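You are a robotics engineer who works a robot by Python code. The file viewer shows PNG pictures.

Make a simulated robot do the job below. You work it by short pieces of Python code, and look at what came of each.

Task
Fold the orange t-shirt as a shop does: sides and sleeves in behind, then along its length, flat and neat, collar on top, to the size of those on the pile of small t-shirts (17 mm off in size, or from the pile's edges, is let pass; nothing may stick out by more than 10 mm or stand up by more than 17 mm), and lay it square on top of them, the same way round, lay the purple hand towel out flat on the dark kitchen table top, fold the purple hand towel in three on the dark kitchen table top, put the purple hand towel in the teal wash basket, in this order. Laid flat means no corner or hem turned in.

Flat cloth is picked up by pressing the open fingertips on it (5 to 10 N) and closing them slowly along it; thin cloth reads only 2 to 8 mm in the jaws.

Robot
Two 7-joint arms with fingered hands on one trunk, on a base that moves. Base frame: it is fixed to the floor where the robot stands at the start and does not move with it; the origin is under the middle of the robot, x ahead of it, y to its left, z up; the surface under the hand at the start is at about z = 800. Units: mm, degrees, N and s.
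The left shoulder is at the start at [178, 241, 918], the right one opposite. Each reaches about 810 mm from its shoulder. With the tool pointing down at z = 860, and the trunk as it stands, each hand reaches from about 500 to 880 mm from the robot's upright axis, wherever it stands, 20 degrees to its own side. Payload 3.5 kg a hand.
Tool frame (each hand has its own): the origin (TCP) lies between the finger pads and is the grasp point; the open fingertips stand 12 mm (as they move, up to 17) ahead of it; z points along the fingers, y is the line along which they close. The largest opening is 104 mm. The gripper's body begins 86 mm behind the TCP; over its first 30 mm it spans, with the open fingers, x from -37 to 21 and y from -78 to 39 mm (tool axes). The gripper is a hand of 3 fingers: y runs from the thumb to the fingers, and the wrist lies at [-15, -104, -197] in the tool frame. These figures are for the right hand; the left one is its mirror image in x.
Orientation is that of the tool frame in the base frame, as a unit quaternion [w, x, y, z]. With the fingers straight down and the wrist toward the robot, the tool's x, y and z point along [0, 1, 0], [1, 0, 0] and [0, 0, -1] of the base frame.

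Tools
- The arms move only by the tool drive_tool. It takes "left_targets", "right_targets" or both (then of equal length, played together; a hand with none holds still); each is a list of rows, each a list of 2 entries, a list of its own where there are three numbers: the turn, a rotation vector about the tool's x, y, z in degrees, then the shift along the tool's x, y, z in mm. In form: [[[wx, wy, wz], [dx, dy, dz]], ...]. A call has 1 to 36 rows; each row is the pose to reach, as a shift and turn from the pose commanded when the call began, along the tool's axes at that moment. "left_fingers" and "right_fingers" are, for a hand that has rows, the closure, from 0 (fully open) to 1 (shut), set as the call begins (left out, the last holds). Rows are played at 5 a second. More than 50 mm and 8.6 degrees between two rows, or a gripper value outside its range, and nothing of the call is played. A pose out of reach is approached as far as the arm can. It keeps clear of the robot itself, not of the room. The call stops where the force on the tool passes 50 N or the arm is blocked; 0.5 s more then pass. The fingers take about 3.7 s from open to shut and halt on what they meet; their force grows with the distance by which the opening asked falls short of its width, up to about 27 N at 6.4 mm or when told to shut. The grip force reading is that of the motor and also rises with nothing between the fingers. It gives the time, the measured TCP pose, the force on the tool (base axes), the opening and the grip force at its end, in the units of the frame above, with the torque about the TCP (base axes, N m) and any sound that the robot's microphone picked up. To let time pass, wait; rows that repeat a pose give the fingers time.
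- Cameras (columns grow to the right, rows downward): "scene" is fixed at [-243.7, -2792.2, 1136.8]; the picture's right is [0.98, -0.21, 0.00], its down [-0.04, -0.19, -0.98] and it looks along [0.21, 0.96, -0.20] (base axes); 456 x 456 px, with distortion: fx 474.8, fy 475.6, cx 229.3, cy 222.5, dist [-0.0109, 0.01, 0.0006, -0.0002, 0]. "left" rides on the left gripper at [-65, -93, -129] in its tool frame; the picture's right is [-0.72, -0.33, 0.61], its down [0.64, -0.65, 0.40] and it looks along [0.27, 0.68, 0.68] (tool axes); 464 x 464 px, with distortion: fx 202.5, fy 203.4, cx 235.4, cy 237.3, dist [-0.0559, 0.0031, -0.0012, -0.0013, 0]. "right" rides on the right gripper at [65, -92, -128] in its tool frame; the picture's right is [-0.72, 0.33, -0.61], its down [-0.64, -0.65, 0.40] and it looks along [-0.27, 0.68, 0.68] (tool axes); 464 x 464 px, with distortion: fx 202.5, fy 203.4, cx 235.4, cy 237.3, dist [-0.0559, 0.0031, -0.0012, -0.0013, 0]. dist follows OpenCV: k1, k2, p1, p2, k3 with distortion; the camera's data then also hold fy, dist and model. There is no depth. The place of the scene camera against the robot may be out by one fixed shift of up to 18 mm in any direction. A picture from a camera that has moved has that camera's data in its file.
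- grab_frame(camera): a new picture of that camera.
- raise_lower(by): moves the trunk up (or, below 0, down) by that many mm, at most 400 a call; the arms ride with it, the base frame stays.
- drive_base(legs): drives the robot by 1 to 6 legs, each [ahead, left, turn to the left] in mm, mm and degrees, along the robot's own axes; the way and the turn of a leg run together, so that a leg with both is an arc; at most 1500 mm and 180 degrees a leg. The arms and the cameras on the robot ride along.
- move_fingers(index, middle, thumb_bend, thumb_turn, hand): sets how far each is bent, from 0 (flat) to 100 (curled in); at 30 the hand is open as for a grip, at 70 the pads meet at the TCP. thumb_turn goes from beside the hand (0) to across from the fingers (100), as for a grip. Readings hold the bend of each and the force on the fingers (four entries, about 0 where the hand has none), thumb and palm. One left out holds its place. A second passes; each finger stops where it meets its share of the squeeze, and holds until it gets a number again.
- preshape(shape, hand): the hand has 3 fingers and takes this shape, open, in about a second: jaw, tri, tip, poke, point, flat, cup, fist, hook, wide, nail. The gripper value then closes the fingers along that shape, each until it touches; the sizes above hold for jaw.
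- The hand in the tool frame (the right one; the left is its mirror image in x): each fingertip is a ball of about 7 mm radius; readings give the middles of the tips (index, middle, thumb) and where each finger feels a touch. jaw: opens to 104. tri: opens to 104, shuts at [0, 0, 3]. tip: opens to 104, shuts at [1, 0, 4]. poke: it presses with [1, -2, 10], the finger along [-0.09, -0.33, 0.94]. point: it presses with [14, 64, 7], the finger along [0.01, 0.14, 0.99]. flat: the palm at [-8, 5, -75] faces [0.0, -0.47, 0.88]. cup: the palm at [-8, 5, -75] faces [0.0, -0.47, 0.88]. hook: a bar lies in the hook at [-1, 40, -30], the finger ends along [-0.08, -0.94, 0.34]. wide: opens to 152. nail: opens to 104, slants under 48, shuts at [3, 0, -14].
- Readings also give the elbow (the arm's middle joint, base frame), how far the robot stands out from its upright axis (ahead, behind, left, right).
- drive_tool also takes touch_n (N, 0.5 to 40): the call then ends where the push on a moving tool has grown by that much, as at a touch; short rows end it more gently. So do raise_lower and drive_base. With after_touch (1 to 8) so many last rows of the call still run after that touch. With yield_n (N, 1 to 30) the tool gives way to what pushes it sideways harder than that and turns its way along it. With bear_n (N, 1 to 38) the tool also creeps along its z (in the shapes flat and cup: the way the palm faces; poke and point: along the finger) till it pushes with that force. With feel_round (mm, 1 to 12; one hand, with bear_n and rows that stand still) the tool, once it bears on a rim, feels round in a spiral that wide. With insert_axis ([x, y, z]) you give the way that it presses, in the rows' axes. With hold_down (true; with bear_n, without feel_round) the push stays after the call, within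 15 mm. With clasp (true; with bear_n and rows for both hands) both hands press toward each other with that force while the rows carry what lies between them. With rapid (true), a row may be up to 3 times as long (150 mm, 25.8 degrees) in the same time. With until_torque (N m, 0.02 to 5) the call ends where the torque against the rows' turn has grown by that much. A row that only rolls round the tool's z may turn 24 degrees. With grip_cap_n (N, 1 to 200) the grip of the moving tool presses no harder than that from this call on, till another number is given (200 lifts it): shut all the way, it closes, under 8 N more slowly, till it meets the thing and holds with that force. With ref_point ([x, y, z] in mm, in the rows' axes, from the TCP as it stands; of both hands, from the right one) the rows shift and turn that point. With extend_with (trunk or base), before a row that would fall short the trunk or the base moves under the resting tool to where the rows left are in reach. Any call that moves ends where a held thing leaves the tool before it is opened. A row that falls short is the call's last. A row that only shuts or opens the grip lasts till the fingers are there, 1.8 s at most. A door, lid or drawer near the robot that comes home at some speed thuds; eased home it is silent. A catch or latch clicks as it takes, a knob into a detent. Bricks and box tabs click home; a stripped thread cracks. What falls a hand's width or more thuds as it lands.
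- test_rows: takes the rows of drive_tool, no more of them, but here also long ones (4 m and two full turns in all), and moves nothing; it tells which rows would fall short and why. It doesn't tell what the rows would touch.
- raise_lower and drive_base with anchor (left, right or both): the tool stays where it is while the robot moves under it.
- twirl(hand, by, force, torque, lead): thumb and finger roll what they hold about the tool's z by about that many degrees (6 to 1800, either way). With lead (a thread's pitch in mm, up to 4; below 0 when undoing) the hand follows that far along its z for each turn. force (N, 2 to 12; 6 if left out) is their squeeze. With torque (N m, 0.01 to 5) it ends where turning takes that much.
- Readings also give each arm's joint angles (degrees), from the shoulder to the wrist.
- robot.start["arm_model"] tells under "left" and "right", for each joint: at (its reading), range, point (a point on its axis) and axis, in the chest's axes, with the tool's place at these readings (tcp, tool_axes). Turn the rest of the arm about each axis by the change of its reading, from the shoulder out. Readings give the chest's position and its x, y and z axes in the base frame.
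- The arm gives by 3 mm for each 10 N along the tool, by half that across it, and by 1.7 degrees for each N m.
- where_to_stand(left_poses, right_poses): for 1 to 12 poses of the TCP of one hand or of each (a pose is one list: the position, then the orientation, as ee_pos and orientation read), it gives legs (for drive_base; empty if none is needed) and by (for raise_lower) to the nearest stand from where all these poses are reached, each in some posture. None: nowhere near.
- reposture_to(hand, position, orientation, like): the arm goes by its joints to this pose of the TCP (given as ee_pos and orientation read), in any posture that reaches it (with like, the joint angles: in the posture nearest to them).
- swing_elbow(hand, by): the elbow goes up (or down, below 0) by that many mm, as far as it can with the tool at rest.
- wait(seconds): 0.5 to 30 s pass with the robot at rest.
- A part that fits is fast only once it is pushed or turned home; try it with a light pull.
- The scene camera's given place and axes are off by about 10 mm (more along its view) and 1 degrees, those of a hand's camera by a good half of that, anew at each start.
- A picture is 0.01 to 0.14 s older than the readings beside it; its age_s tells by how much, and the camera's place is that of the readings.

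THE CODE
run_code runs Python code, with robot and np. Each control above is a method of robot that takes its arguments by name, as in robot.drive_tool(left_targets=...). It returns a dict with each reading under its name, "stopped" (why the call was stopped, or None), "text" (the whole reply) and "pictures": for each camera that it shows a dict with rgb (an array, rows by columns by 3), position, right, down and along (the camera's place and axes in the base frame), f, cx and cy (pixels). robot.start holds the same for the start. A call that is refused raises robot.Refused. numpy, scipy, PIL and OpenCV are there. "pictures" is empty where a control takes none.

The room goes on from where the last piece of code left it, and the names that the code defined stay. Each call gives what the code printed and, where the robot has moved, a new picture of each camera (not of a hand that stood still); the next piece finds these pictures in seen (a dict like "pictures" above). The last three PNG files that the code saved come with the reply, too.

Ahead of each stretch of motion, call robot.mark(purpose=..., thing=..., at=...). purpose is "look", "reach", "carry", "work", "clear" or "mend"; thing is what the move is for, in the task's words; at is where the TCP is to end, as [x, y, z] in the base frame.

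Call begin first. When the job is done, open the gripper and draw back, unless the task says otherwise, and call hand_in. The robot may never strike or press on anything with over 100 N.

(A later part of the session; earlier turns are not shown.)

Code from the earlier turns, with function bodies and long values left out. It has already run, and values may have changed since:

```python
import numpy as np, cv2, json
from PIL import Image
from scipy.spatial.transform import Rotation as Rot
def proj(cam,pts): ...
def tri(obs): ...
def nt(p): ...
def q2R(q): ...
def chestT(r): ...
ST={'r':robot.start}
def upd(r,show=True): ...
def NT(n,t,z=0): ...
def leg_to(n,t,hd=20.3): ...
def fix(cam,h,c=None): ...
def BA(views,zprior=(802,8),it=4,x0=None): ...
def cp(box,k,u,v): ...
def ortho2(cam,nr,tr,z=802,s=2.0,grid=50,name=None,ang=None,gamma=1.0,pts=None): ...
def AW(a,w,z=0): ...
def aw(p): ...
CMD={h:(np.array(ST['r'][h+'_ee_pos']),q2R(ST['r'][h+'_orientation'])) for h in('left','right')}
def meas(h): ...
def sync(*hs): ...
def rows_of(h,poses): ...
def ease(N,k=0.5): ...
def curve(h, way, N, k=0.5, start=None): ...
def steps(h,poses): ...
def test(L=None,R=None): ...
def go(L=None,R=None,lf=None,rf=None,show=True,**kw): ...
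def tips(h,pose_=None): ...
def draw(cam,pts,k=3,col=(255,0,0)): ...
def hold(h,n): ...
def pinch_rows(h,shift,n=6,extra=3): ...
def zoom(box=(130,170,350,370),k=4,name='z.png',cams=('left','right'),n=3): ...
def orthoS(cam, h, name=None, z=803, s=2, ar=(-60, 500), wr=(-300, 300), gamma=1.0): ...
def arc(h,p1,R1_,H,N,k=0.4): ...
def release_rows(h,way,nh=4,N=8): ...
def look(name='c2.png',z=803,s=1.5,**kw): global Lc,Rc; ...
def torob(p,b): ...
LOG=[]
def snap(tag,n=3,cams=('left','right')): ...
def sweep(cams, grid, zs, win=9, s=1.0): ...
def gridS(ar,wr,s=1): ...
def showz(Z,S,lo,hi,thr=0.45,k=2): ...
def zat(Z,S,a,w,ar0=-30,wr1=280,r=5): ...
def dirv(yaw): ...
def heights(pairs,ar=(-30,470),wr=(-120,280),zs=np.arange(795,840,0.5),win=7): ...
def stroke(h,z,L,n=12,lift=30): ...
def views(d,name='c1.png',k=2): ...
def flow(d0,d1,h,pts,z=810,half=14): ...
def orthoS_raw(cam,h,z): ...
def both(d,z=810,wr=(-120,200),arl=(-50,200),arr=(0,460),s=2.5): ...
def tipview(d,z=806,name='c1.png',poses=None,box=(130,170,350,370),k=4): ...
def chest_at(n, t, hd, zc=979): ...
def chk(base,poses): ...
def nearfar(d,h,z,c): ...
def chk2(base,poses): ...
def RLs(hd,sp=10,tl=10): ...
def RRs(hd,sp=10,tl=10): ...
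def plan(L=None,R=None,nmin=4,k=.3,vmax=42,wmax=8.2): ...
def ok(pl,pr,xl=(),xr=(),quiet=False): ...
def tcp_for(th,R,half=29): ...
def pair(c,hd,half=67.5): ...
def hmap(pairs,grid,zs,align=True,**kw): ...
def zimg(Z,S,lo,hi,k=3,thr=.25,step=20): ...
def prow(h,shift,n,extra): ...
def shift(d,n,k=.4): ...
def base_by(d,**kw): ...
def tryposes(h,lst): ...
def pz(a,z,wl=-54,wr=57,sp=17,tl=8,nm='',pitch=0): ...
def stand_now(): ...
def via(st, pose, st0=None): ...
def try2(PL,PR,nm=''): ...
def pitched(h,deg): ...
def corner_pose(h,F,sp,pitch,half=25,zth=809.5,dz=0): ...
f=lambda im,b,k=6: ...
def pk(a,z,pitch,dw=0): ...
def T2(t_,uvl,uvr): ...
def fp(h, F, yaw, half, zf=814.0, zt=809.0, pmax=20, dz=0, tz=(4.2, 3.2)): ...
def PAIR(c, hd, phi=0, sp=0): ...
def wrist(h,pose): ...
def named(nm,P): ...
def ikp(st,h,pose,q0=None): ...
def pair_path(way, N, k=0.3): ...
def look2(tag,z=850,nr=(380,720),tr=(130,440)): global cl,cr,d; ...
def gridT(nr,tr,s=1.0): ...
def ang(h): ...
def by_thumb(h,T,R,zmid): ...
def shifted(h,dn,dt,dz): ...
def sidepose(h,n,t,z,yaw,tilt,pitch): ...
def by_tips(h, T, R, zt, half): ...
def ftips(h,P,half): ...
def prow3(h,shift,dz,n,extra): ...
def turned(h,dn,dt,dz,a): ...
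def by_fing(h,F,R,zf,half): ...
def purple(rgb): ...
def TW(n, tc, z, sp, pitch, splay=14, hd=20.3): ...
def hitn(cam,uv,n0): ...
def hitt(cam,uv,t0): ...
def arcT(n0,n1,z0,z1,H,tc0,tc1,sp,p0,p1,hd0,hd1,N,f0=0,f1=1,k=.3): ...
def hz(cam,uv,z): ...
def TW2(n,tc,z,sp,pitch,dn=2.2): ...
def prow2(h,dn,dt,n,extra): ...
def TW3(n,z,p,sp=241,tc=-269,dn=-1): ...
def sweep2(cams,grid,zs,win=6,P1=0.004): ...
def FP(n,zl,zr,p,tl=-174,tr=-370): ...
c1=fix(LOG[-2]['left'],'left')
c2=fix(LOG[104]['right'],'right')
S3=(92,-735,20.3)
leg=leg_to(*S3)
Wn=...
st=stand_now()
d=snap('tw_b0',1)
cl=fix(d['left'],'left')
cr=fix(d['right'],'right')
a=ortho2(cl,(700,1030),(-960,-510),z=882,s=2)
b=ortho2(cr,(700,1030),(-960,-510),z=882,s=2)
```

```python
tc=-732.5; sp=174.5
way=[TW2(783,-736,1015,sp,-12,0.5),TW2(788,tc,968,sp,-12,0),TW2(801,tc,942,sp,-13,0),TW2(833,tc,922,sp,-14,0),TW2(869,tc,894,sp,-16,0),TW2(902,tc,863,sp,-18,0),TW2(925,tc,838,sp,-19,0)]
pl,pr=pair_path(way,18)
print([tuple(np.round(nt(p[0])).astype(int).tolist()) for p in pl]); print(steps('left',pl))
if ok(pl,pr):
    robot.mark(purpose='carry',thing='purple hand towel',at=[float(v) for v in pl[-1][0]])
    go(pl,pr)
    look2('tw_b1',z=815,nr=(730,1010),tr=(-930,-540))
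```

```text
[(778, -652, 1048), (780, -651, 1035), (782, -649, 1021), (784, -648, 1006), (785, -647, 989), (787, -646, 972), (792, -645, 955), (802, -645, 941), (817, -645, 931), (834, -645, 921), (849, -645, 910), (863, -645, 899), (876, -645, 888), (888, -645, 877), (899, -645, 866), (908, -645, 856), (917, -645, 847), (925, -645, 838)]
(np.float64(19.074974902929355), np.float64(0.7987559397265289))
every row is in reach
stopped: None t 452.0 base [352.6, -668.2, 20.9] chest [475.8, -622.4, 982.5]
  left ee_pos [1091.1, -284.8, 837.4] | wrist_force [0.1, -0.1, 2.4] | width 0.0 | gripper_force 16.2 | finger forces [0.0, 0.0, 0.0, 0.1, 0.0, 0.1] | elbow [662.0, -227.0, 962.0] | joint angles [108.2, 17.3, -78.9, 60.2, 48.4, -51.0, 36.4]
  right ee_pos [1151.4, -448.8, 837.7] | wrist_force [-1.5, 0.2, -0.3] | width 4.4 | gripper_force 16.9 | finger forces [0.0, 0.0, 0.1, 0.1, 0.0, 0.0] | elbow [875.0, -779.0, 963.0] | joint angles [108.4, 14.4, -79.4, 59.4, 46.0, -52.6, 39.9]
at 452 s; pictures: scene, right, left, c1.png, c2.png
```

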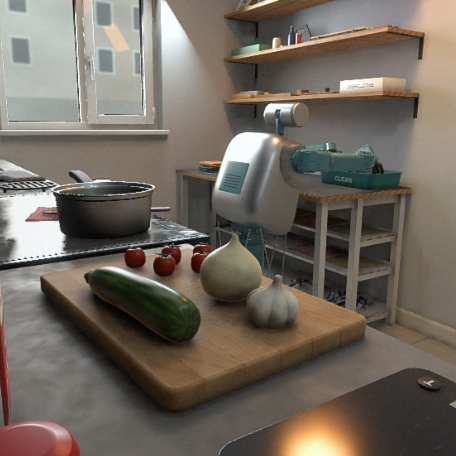

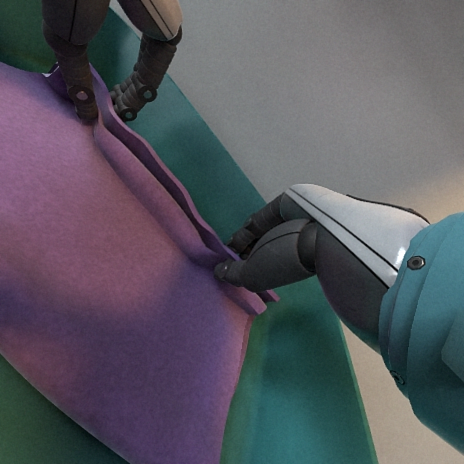

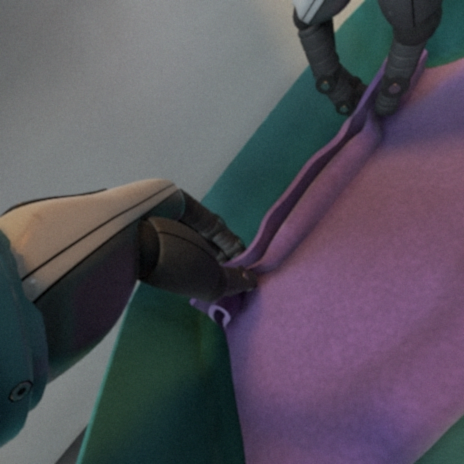

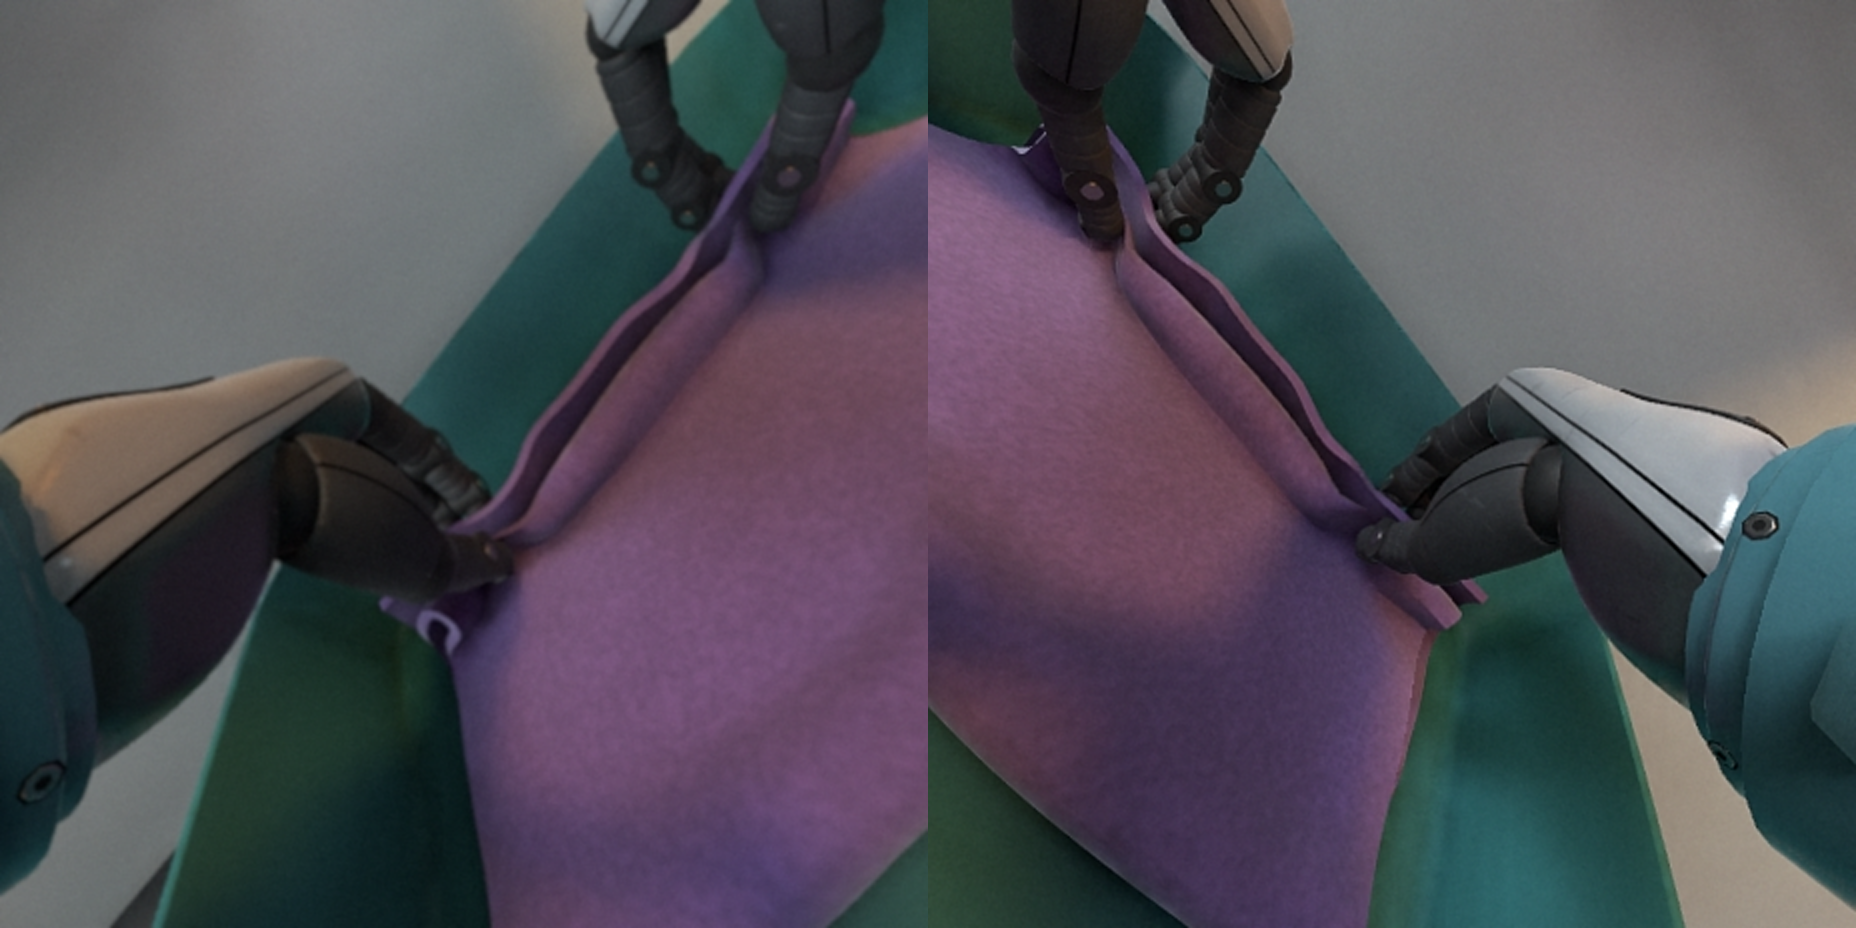

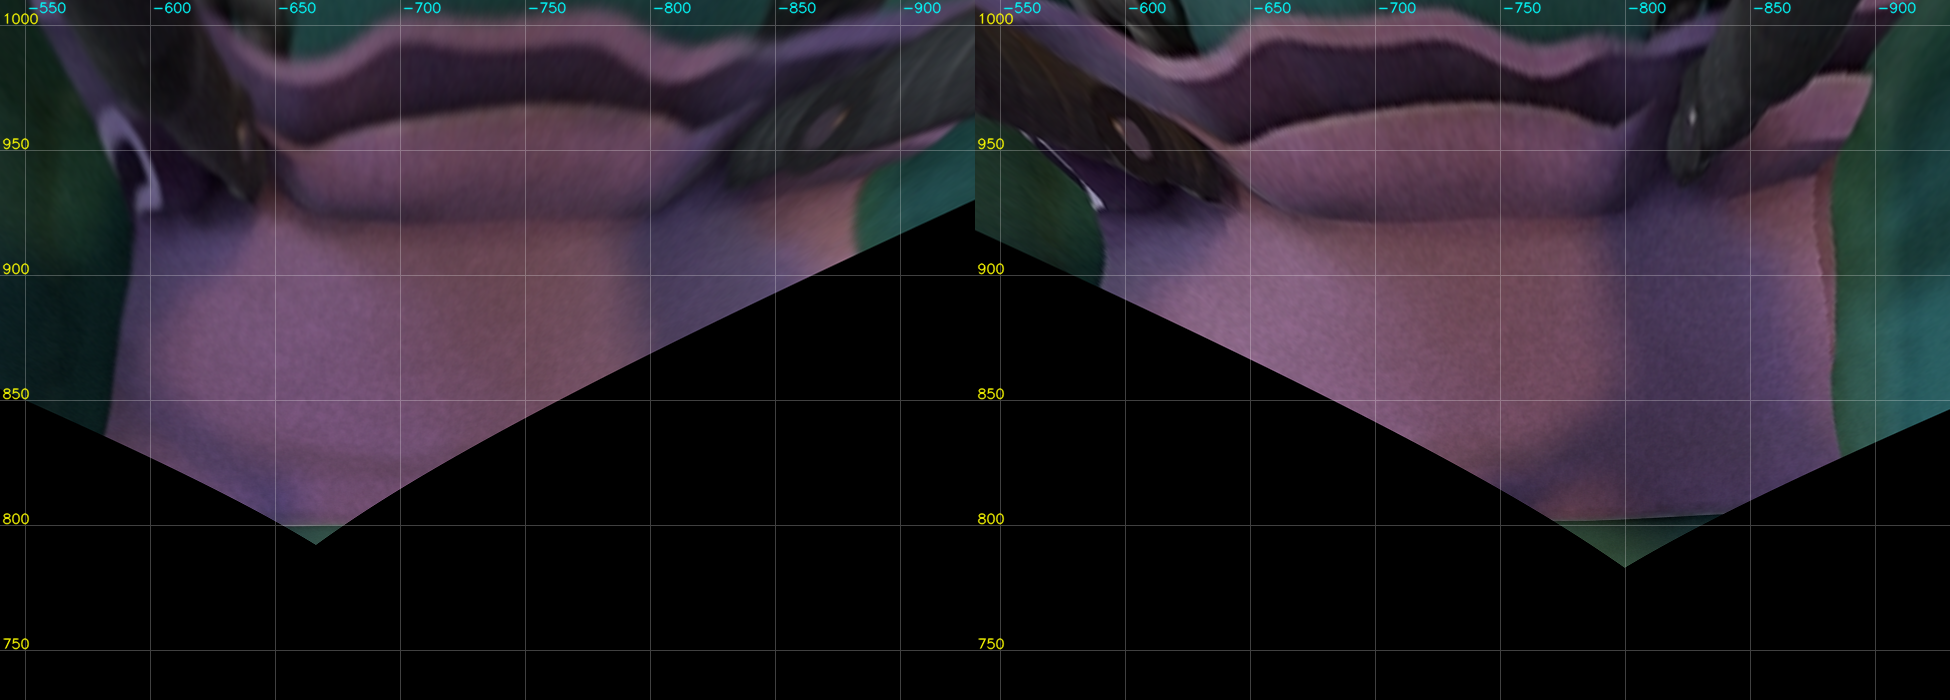

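```python
a,b=pair_path([TW2(928,tc,844,sp,-18,0)],5)
sv=dict(CMD); CMD['left'],CMD['right']=a[-1],b[-1]
ql,qr=pair_path([TW2(935,tc,866,sp,-17,0),TW2(925,tc,910,sp+6,-14,0),TW2(860,tc-2,960,sp+30,-8,0),TW2(770,tc-6,990,sp+60,-2,0),TW2(690,tc-10,1000,sp+85,2,0)],16); CMD.update(sv)
print(steps('left',a+ql))
if ok(a+ql,b+qr):
    robot.mark(purpose='clear',thing='purple hand towel',at=[float(v) for v in ql[-1][0]])
    go(a+ql,b+qr,lf=0.6,rf=0.6)
    look2('tw_b2',z=815,nr=(730,1010),tr=(-930,-540))
```

```text
(np.float64(25.505043570568002), np.float64(1.7138082626749631))
every row is in reach
stopped: None t 457.4 base [352.6, -668.2, 20.9] chest [475.8, -622.4, 982.6]
  left ee_pos [859.6, -335.6, 1000.1] | wrist_force [-0.2, 0.9, -0.7] | width 42.4 | gripper_force 0.1 | finger forces [0.0, 0.1, 0.0, 0.1, 0.0, 0.0] | elbow [589.0, -162.0, 1055.0] | joint angles [126.9, 34.5, -66.0, 98.4, 80.5, -97.2, 47.9]
  right ee_pos [950.1, -577.8, 1000.1] | wrist_force [0.0, 0.1, -0.4] | width 41.6 | gripper_force 0.0 | finger forces [0.0, 0.0, 0.1, 0.0, 0.1, 0.1] | elbow [868.0, -884.0, 1055.0] | joint angles [126.4, 33.2, -65.1, 98.4, 79.3, -98.9, 49.6]
at 457 s; pictures: scene, right, left, c1.png, c2.png
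```

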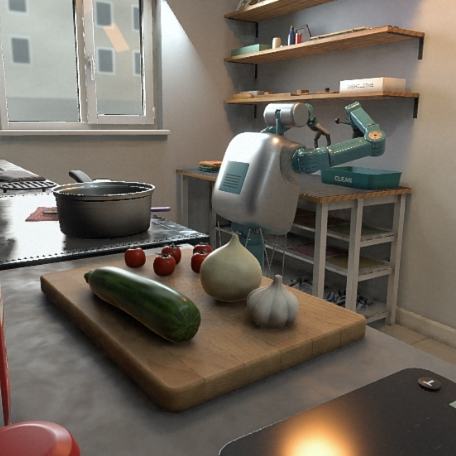

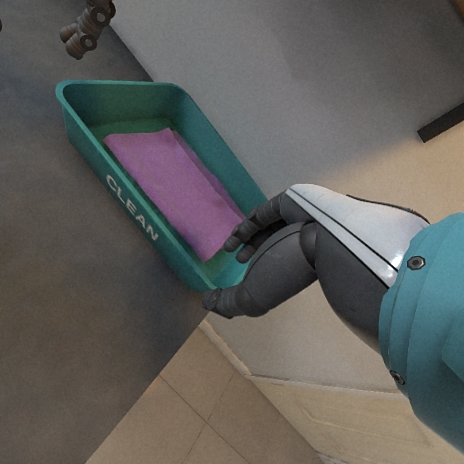

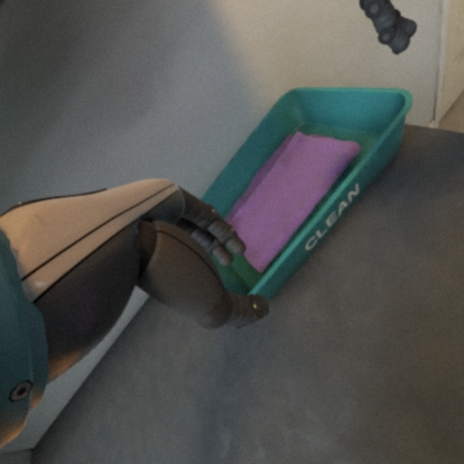

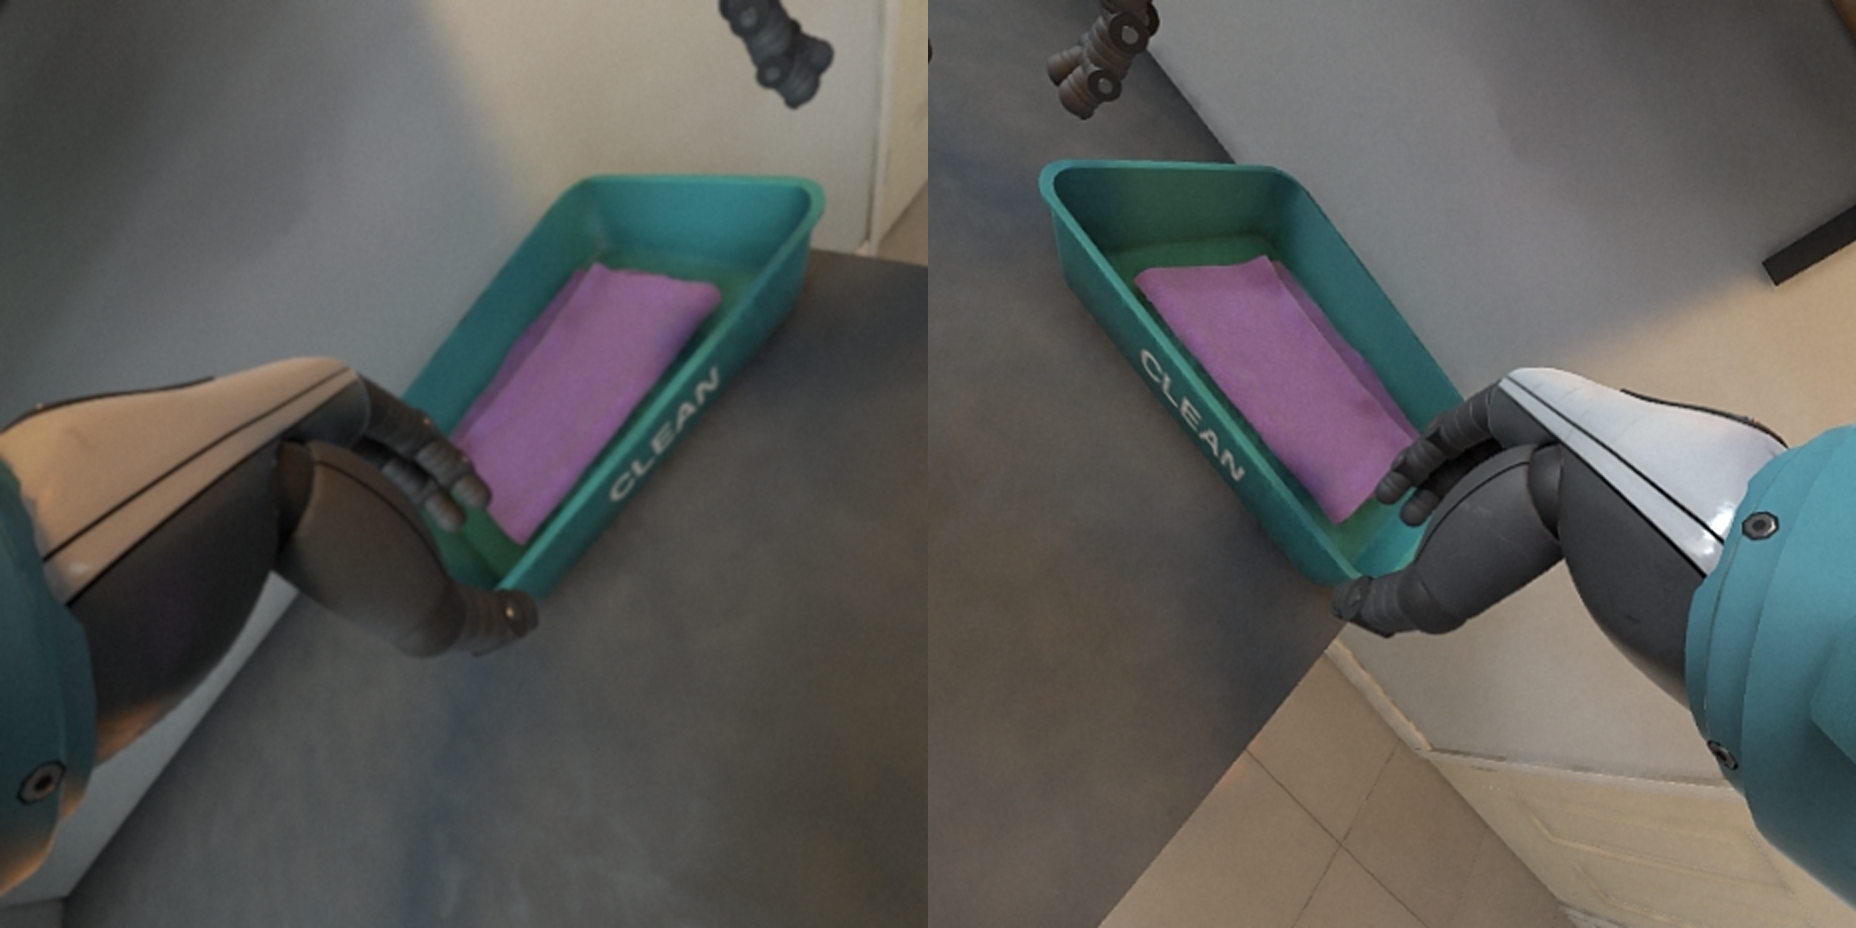

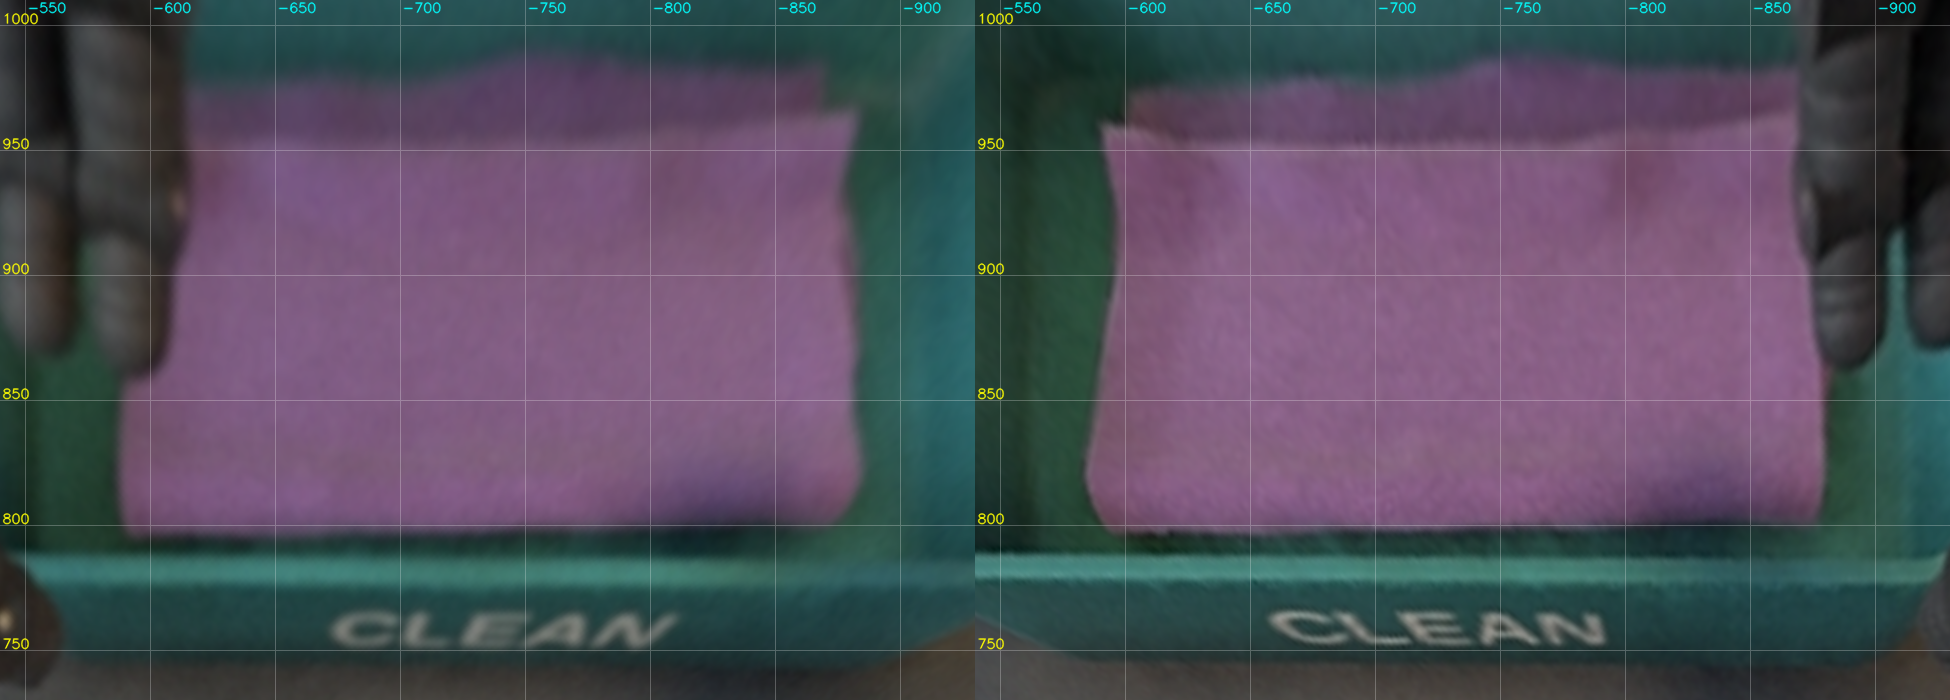

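```python
d=snap('tw_b2b',14); cl=fix(d['left'],'left');cr=fix(d['right'],'right')
A=d['left']['rgb'][115:285,205:375]; B=d['right']['rgb'][110:280,90:260]
g=lambda x:cv2.resize((255*np.clip(x/255.*1.35,0,1)).astype(np.uint8),None,fx=5.5,fy=5.5,interpolation=cv2.INTER_CUBIC)
Image.fromarray(np.hstack([g(A),g(B)])).save('c1.png')
G=gridT((780,1010),(-900,-570),1.0); zs=np.arange(795,850,1.0)
Z,S=hmap([(d,'left'),(d,'right')],G,zs,win=10)
Image.fromarray(zimg(Z,S,800,840,k=4,thr=.12,step=12)).save('c2.png')
```

```text
shift 0;
at 457 s; pictures: c1.png, c2.png
```

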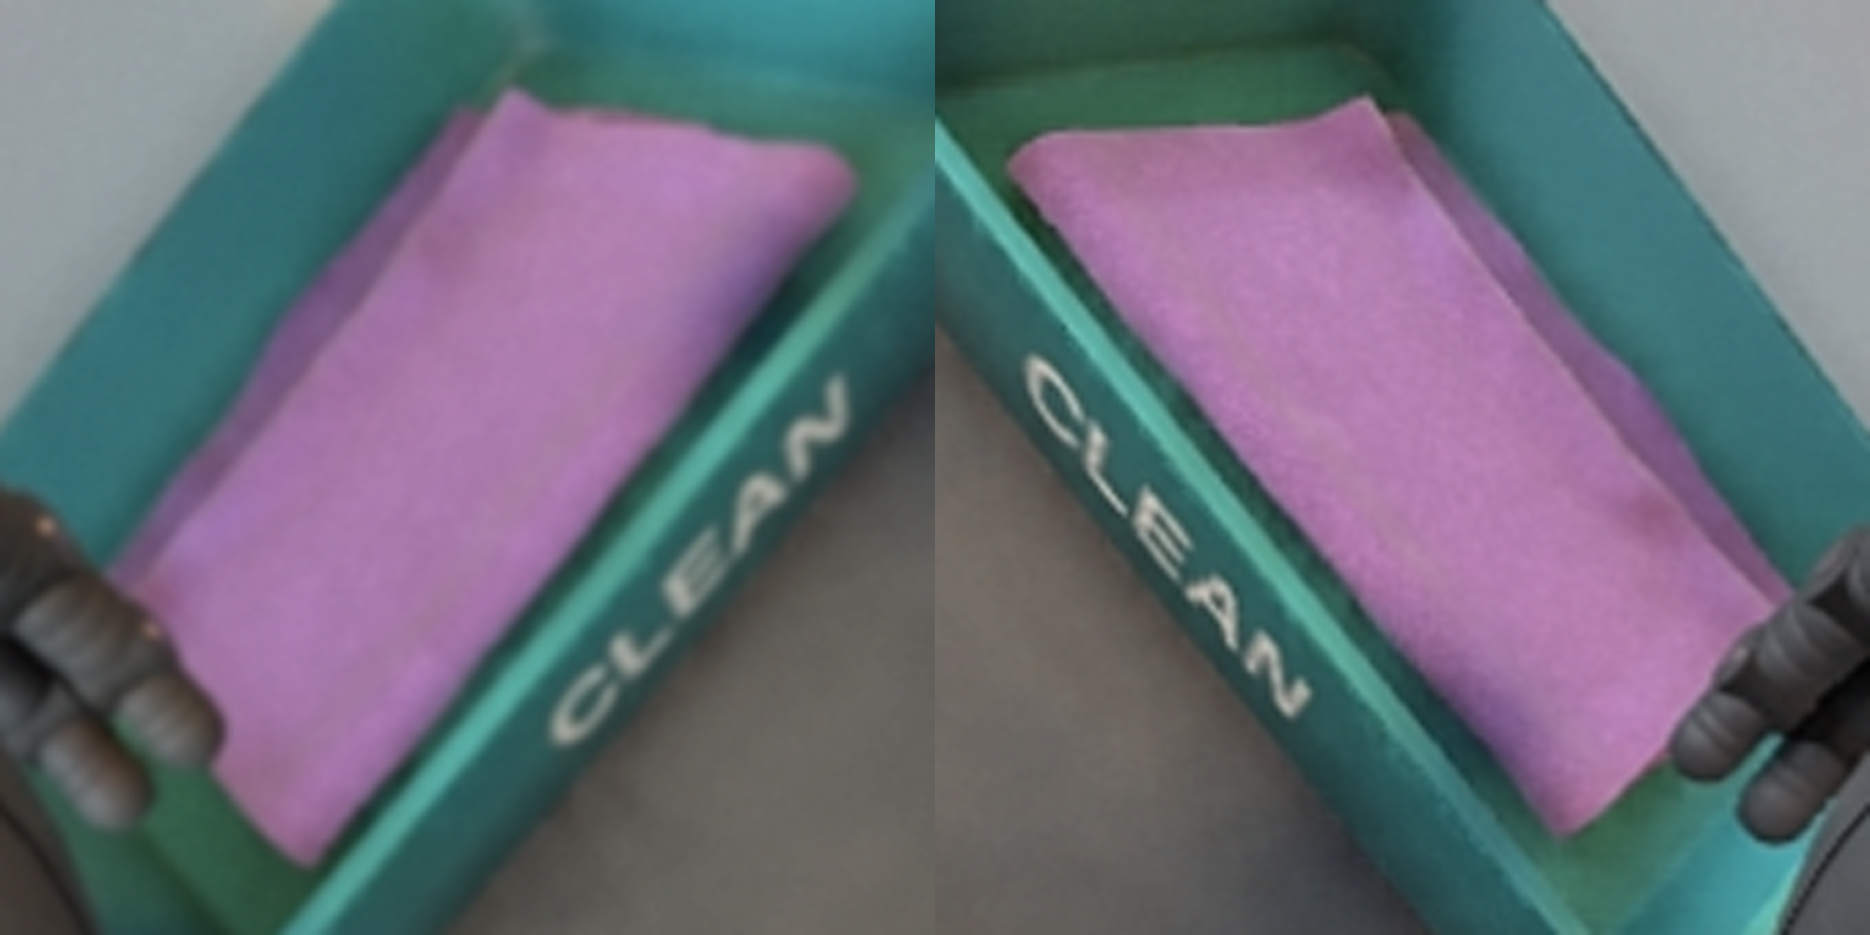

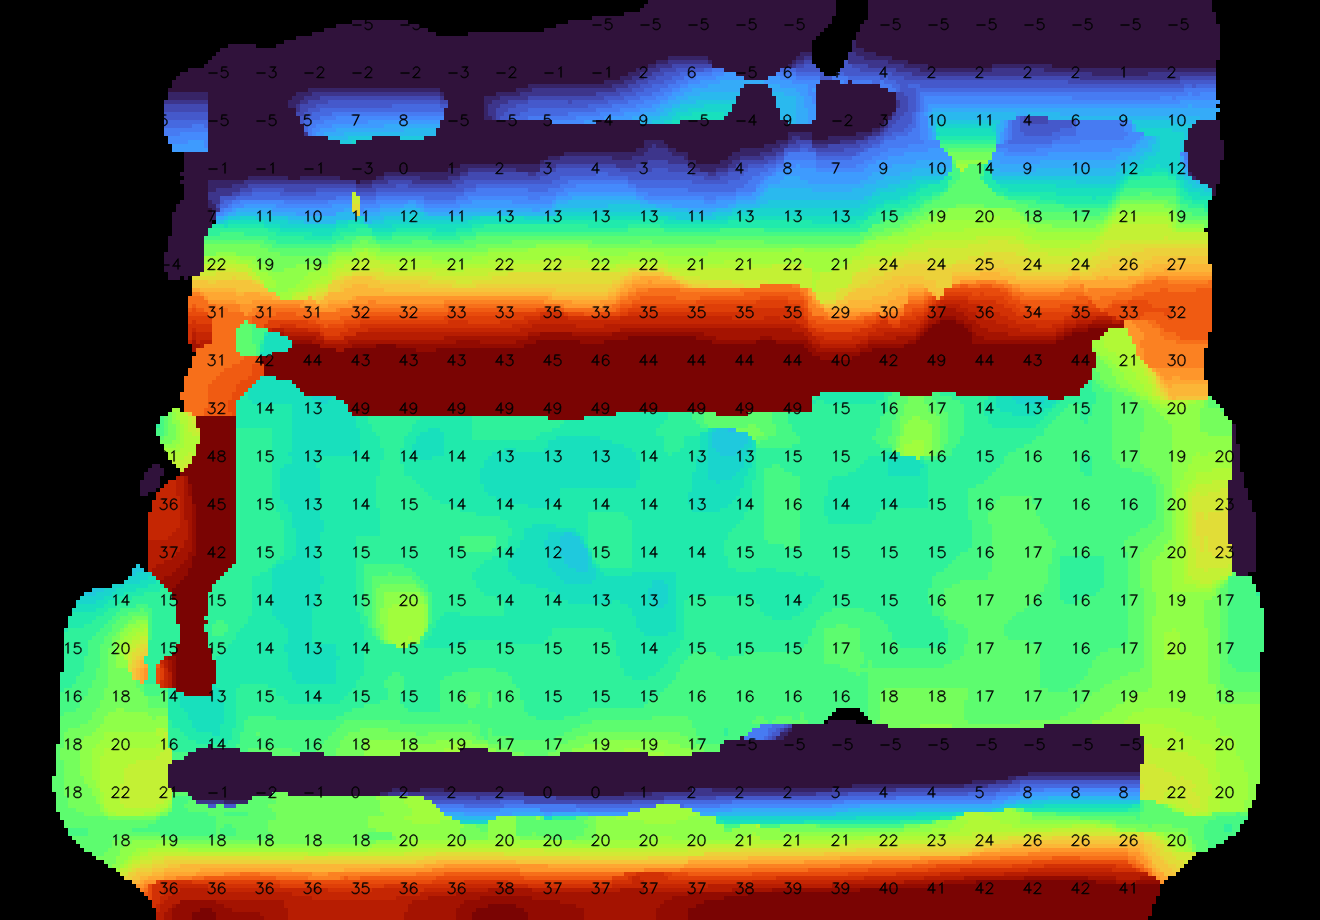

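```python
for a,b in(((256.5,173.2),(217.3,178.2)),((283.2,159.5),(220,204.5))):
    p,e=tri([(cl,a),(cr,b)]); print(np.round(nt(p)),e)
def sideview(dd,x=6,s=4):
    r=dd['r']; p=np.array(r['right_ee_pos']); R=q2R(r['right_orientation']); c=fix(dd['left'],'left')
    ys=np.arange(-90,80,1/s); zs=np.arange(-130,25,1/s); Y,Zz=np.meshgrid(ys,zs)
    P=p+x*R[:,0]+Y[...,None]*R[:,1]+Zz[...,None]*R[:,2]
    uv=np.nan_to_num(proj(c,P),nan=-10).astype(np.float32); im=cv2.remap(c['rgb'],uv[...,0],uv[...,1],cv2.INTER_CUBIC)
    im=(255*(im/255.)**.7).astype(np.uint8)
    for y in range(-80,80,20): cv2.line(im,((y+90)*s,0),((y+90)*s,im.shape[0]),(255,255,255),1); cv2.putText(im,str(y),((y+90)*s+2,12),0,.45,(0,255,255),1)
    for z in range(-120,25,20): cv2.line(im,(0,(z+130)*s),(im.shape[1],(z+130)*s),(255,255,255),1); cv2.putText(im,str(z),(2,(z+130)*s-2),0,.45,(255,255,0),1)
    return im
L={x['tag']:x for x in LOG}
Image.fromarray(np.hstack([sideview(L['tw_p0']),sideview(L['tw_p2'])])).save('c1.png')
rows=[np.hstack([ortho2(c,(900,1030),(-930,-540),z=z,s=2.3,grid=20,gamma=.8) for c in(cl,cr)]) for z in(804,824,882)]
Image.fromarray(np.vstack(rows)).save('c2.png')
```

```text
[ 983. -750.  817.] [array([-0.3, -0.2]), array([-0.3,  0.2])]
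[ 941. -806.  813.] [array([0.5, 0.4]), array([ 0.5, -0.4])]
at 457 s; pictures: c1.png, c2.png
```

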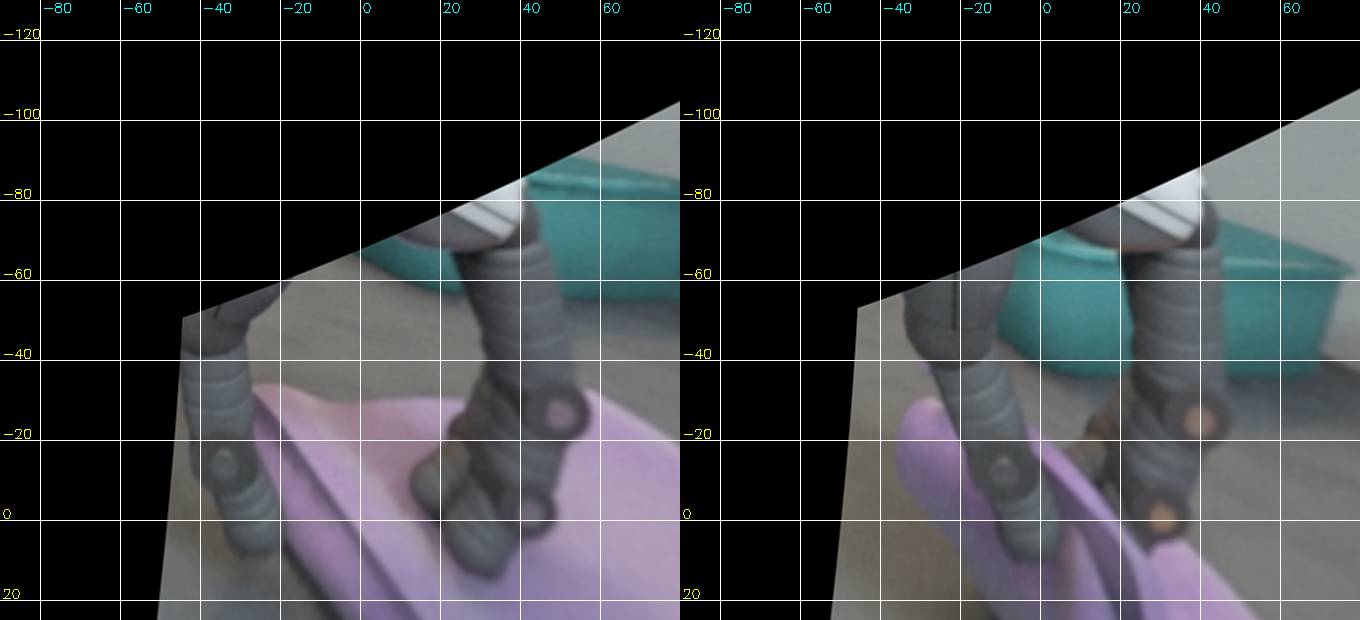

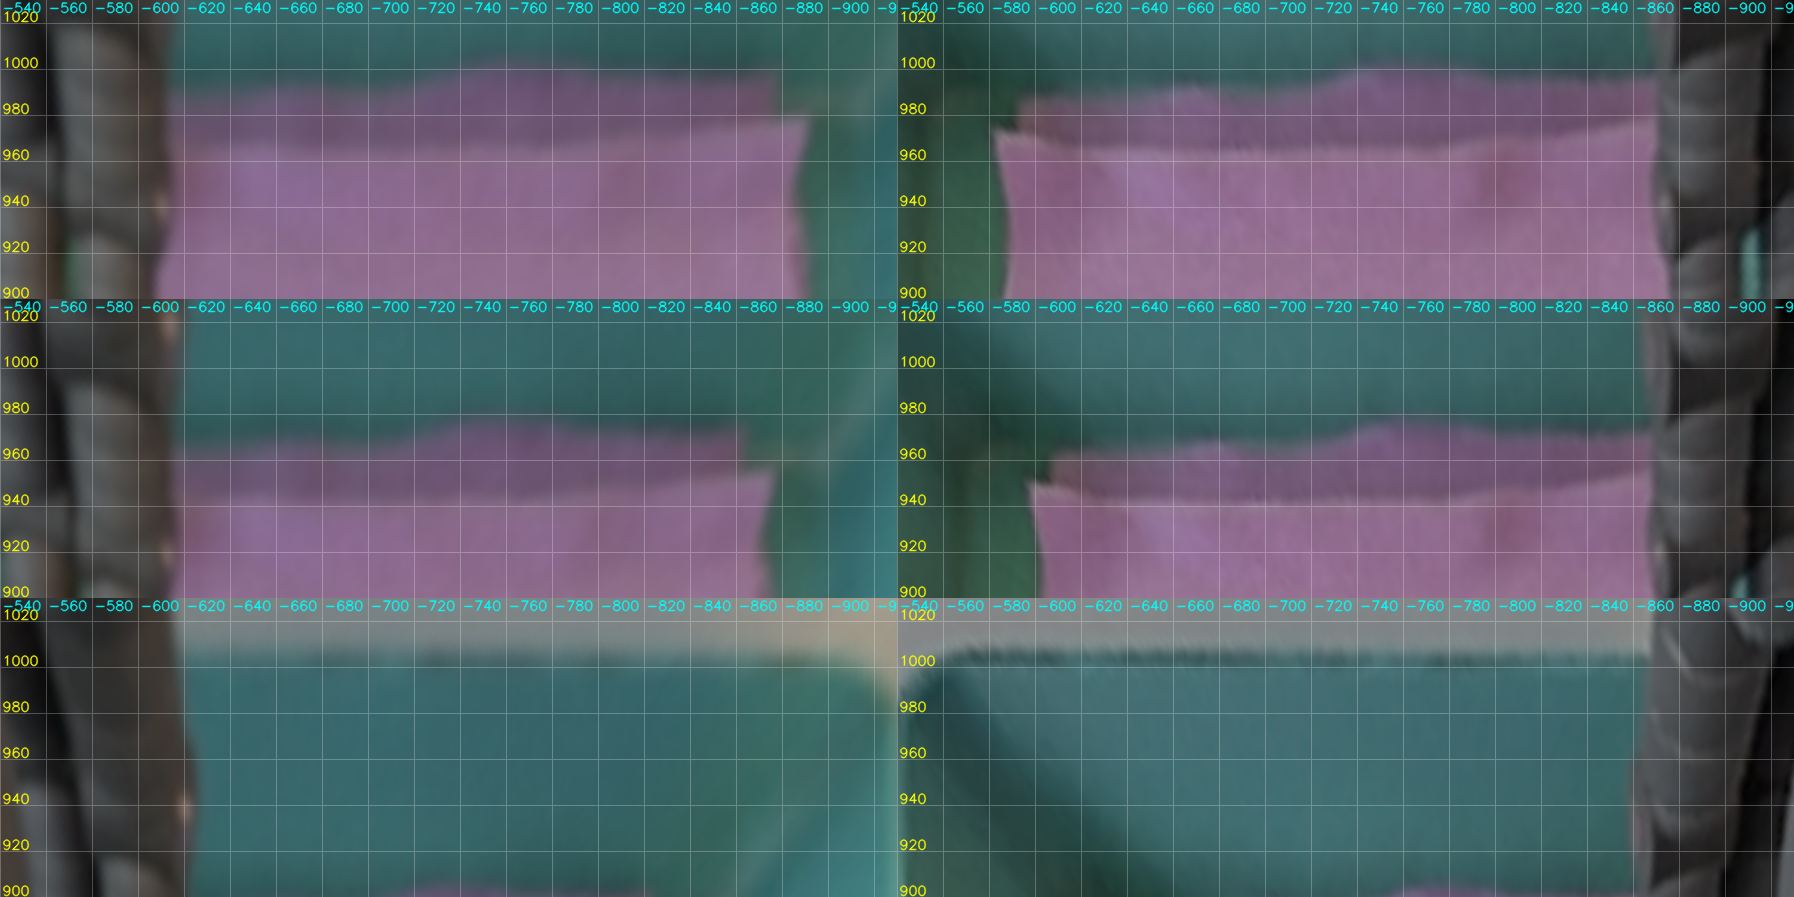

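```python
tc=-735; sp=165
way=[TW2(775,-739,975,225,1,0),TW2(850,-736,915,180,0,0),TW2(876,tc,860,sp,0,0),TW2(878,tc,830,sp,0,0)]
pl,pr=pair_path(way,13)
print(steps('left',pl))
if ok(pl,pr,[TW2(848,tc,824,sp,0,0)[0]],[TW2(848,tc,824,sp,0,0)[1]]):
    robot.mark(purpose='mend',thing='purple hand towel',at=[float(v) for v in TW2(848,tc,826,sp,0,0)[0][0]])
    go(pl,pr,lf=0.69,rf=0.69)
    look2('tw_b3',z=815,nr=(780,1010),tr=(-930,-540))
```

```text
(np.float64(26.126881296718317), np.float64(0.2552963243895913))
every row is in reach
stopped: None t 460.5 base [352.6, -668.2, 20.9] chest [476.3, -622.3, 981.1]
  left ee_pos [1049.7, -307.6, 830.1] | wrist_force [-0.5, 0.1, 0.1] | width 31.6 | gripper_force 0.0 | finger forces [0.0, 0.0, 0.2, 0.1, 0.0, 0.2] | elbow [675.0, -247.0, 981.0] | joint angles [111.9, 12.9, -76.8, 52.2, 66.6, -66.8, 25.8]
  right ee_pos [1107.5, -461.3, 829.9] | wrist_force [0.1, -0.5, -0.3] | width 32.4 | gripper_force 0.0 | finger forces [0.1, 0.0, 0.0, 0.0, 0.0, 0.1] | elbow [871.0, -758.0, 981.0] | joint angles [111.9, 10.3, -76.5, 50.9, 64.6, -67.4, 28.3]
at 460 s; pictures: scene, right, left, c1.png, c2.png
```

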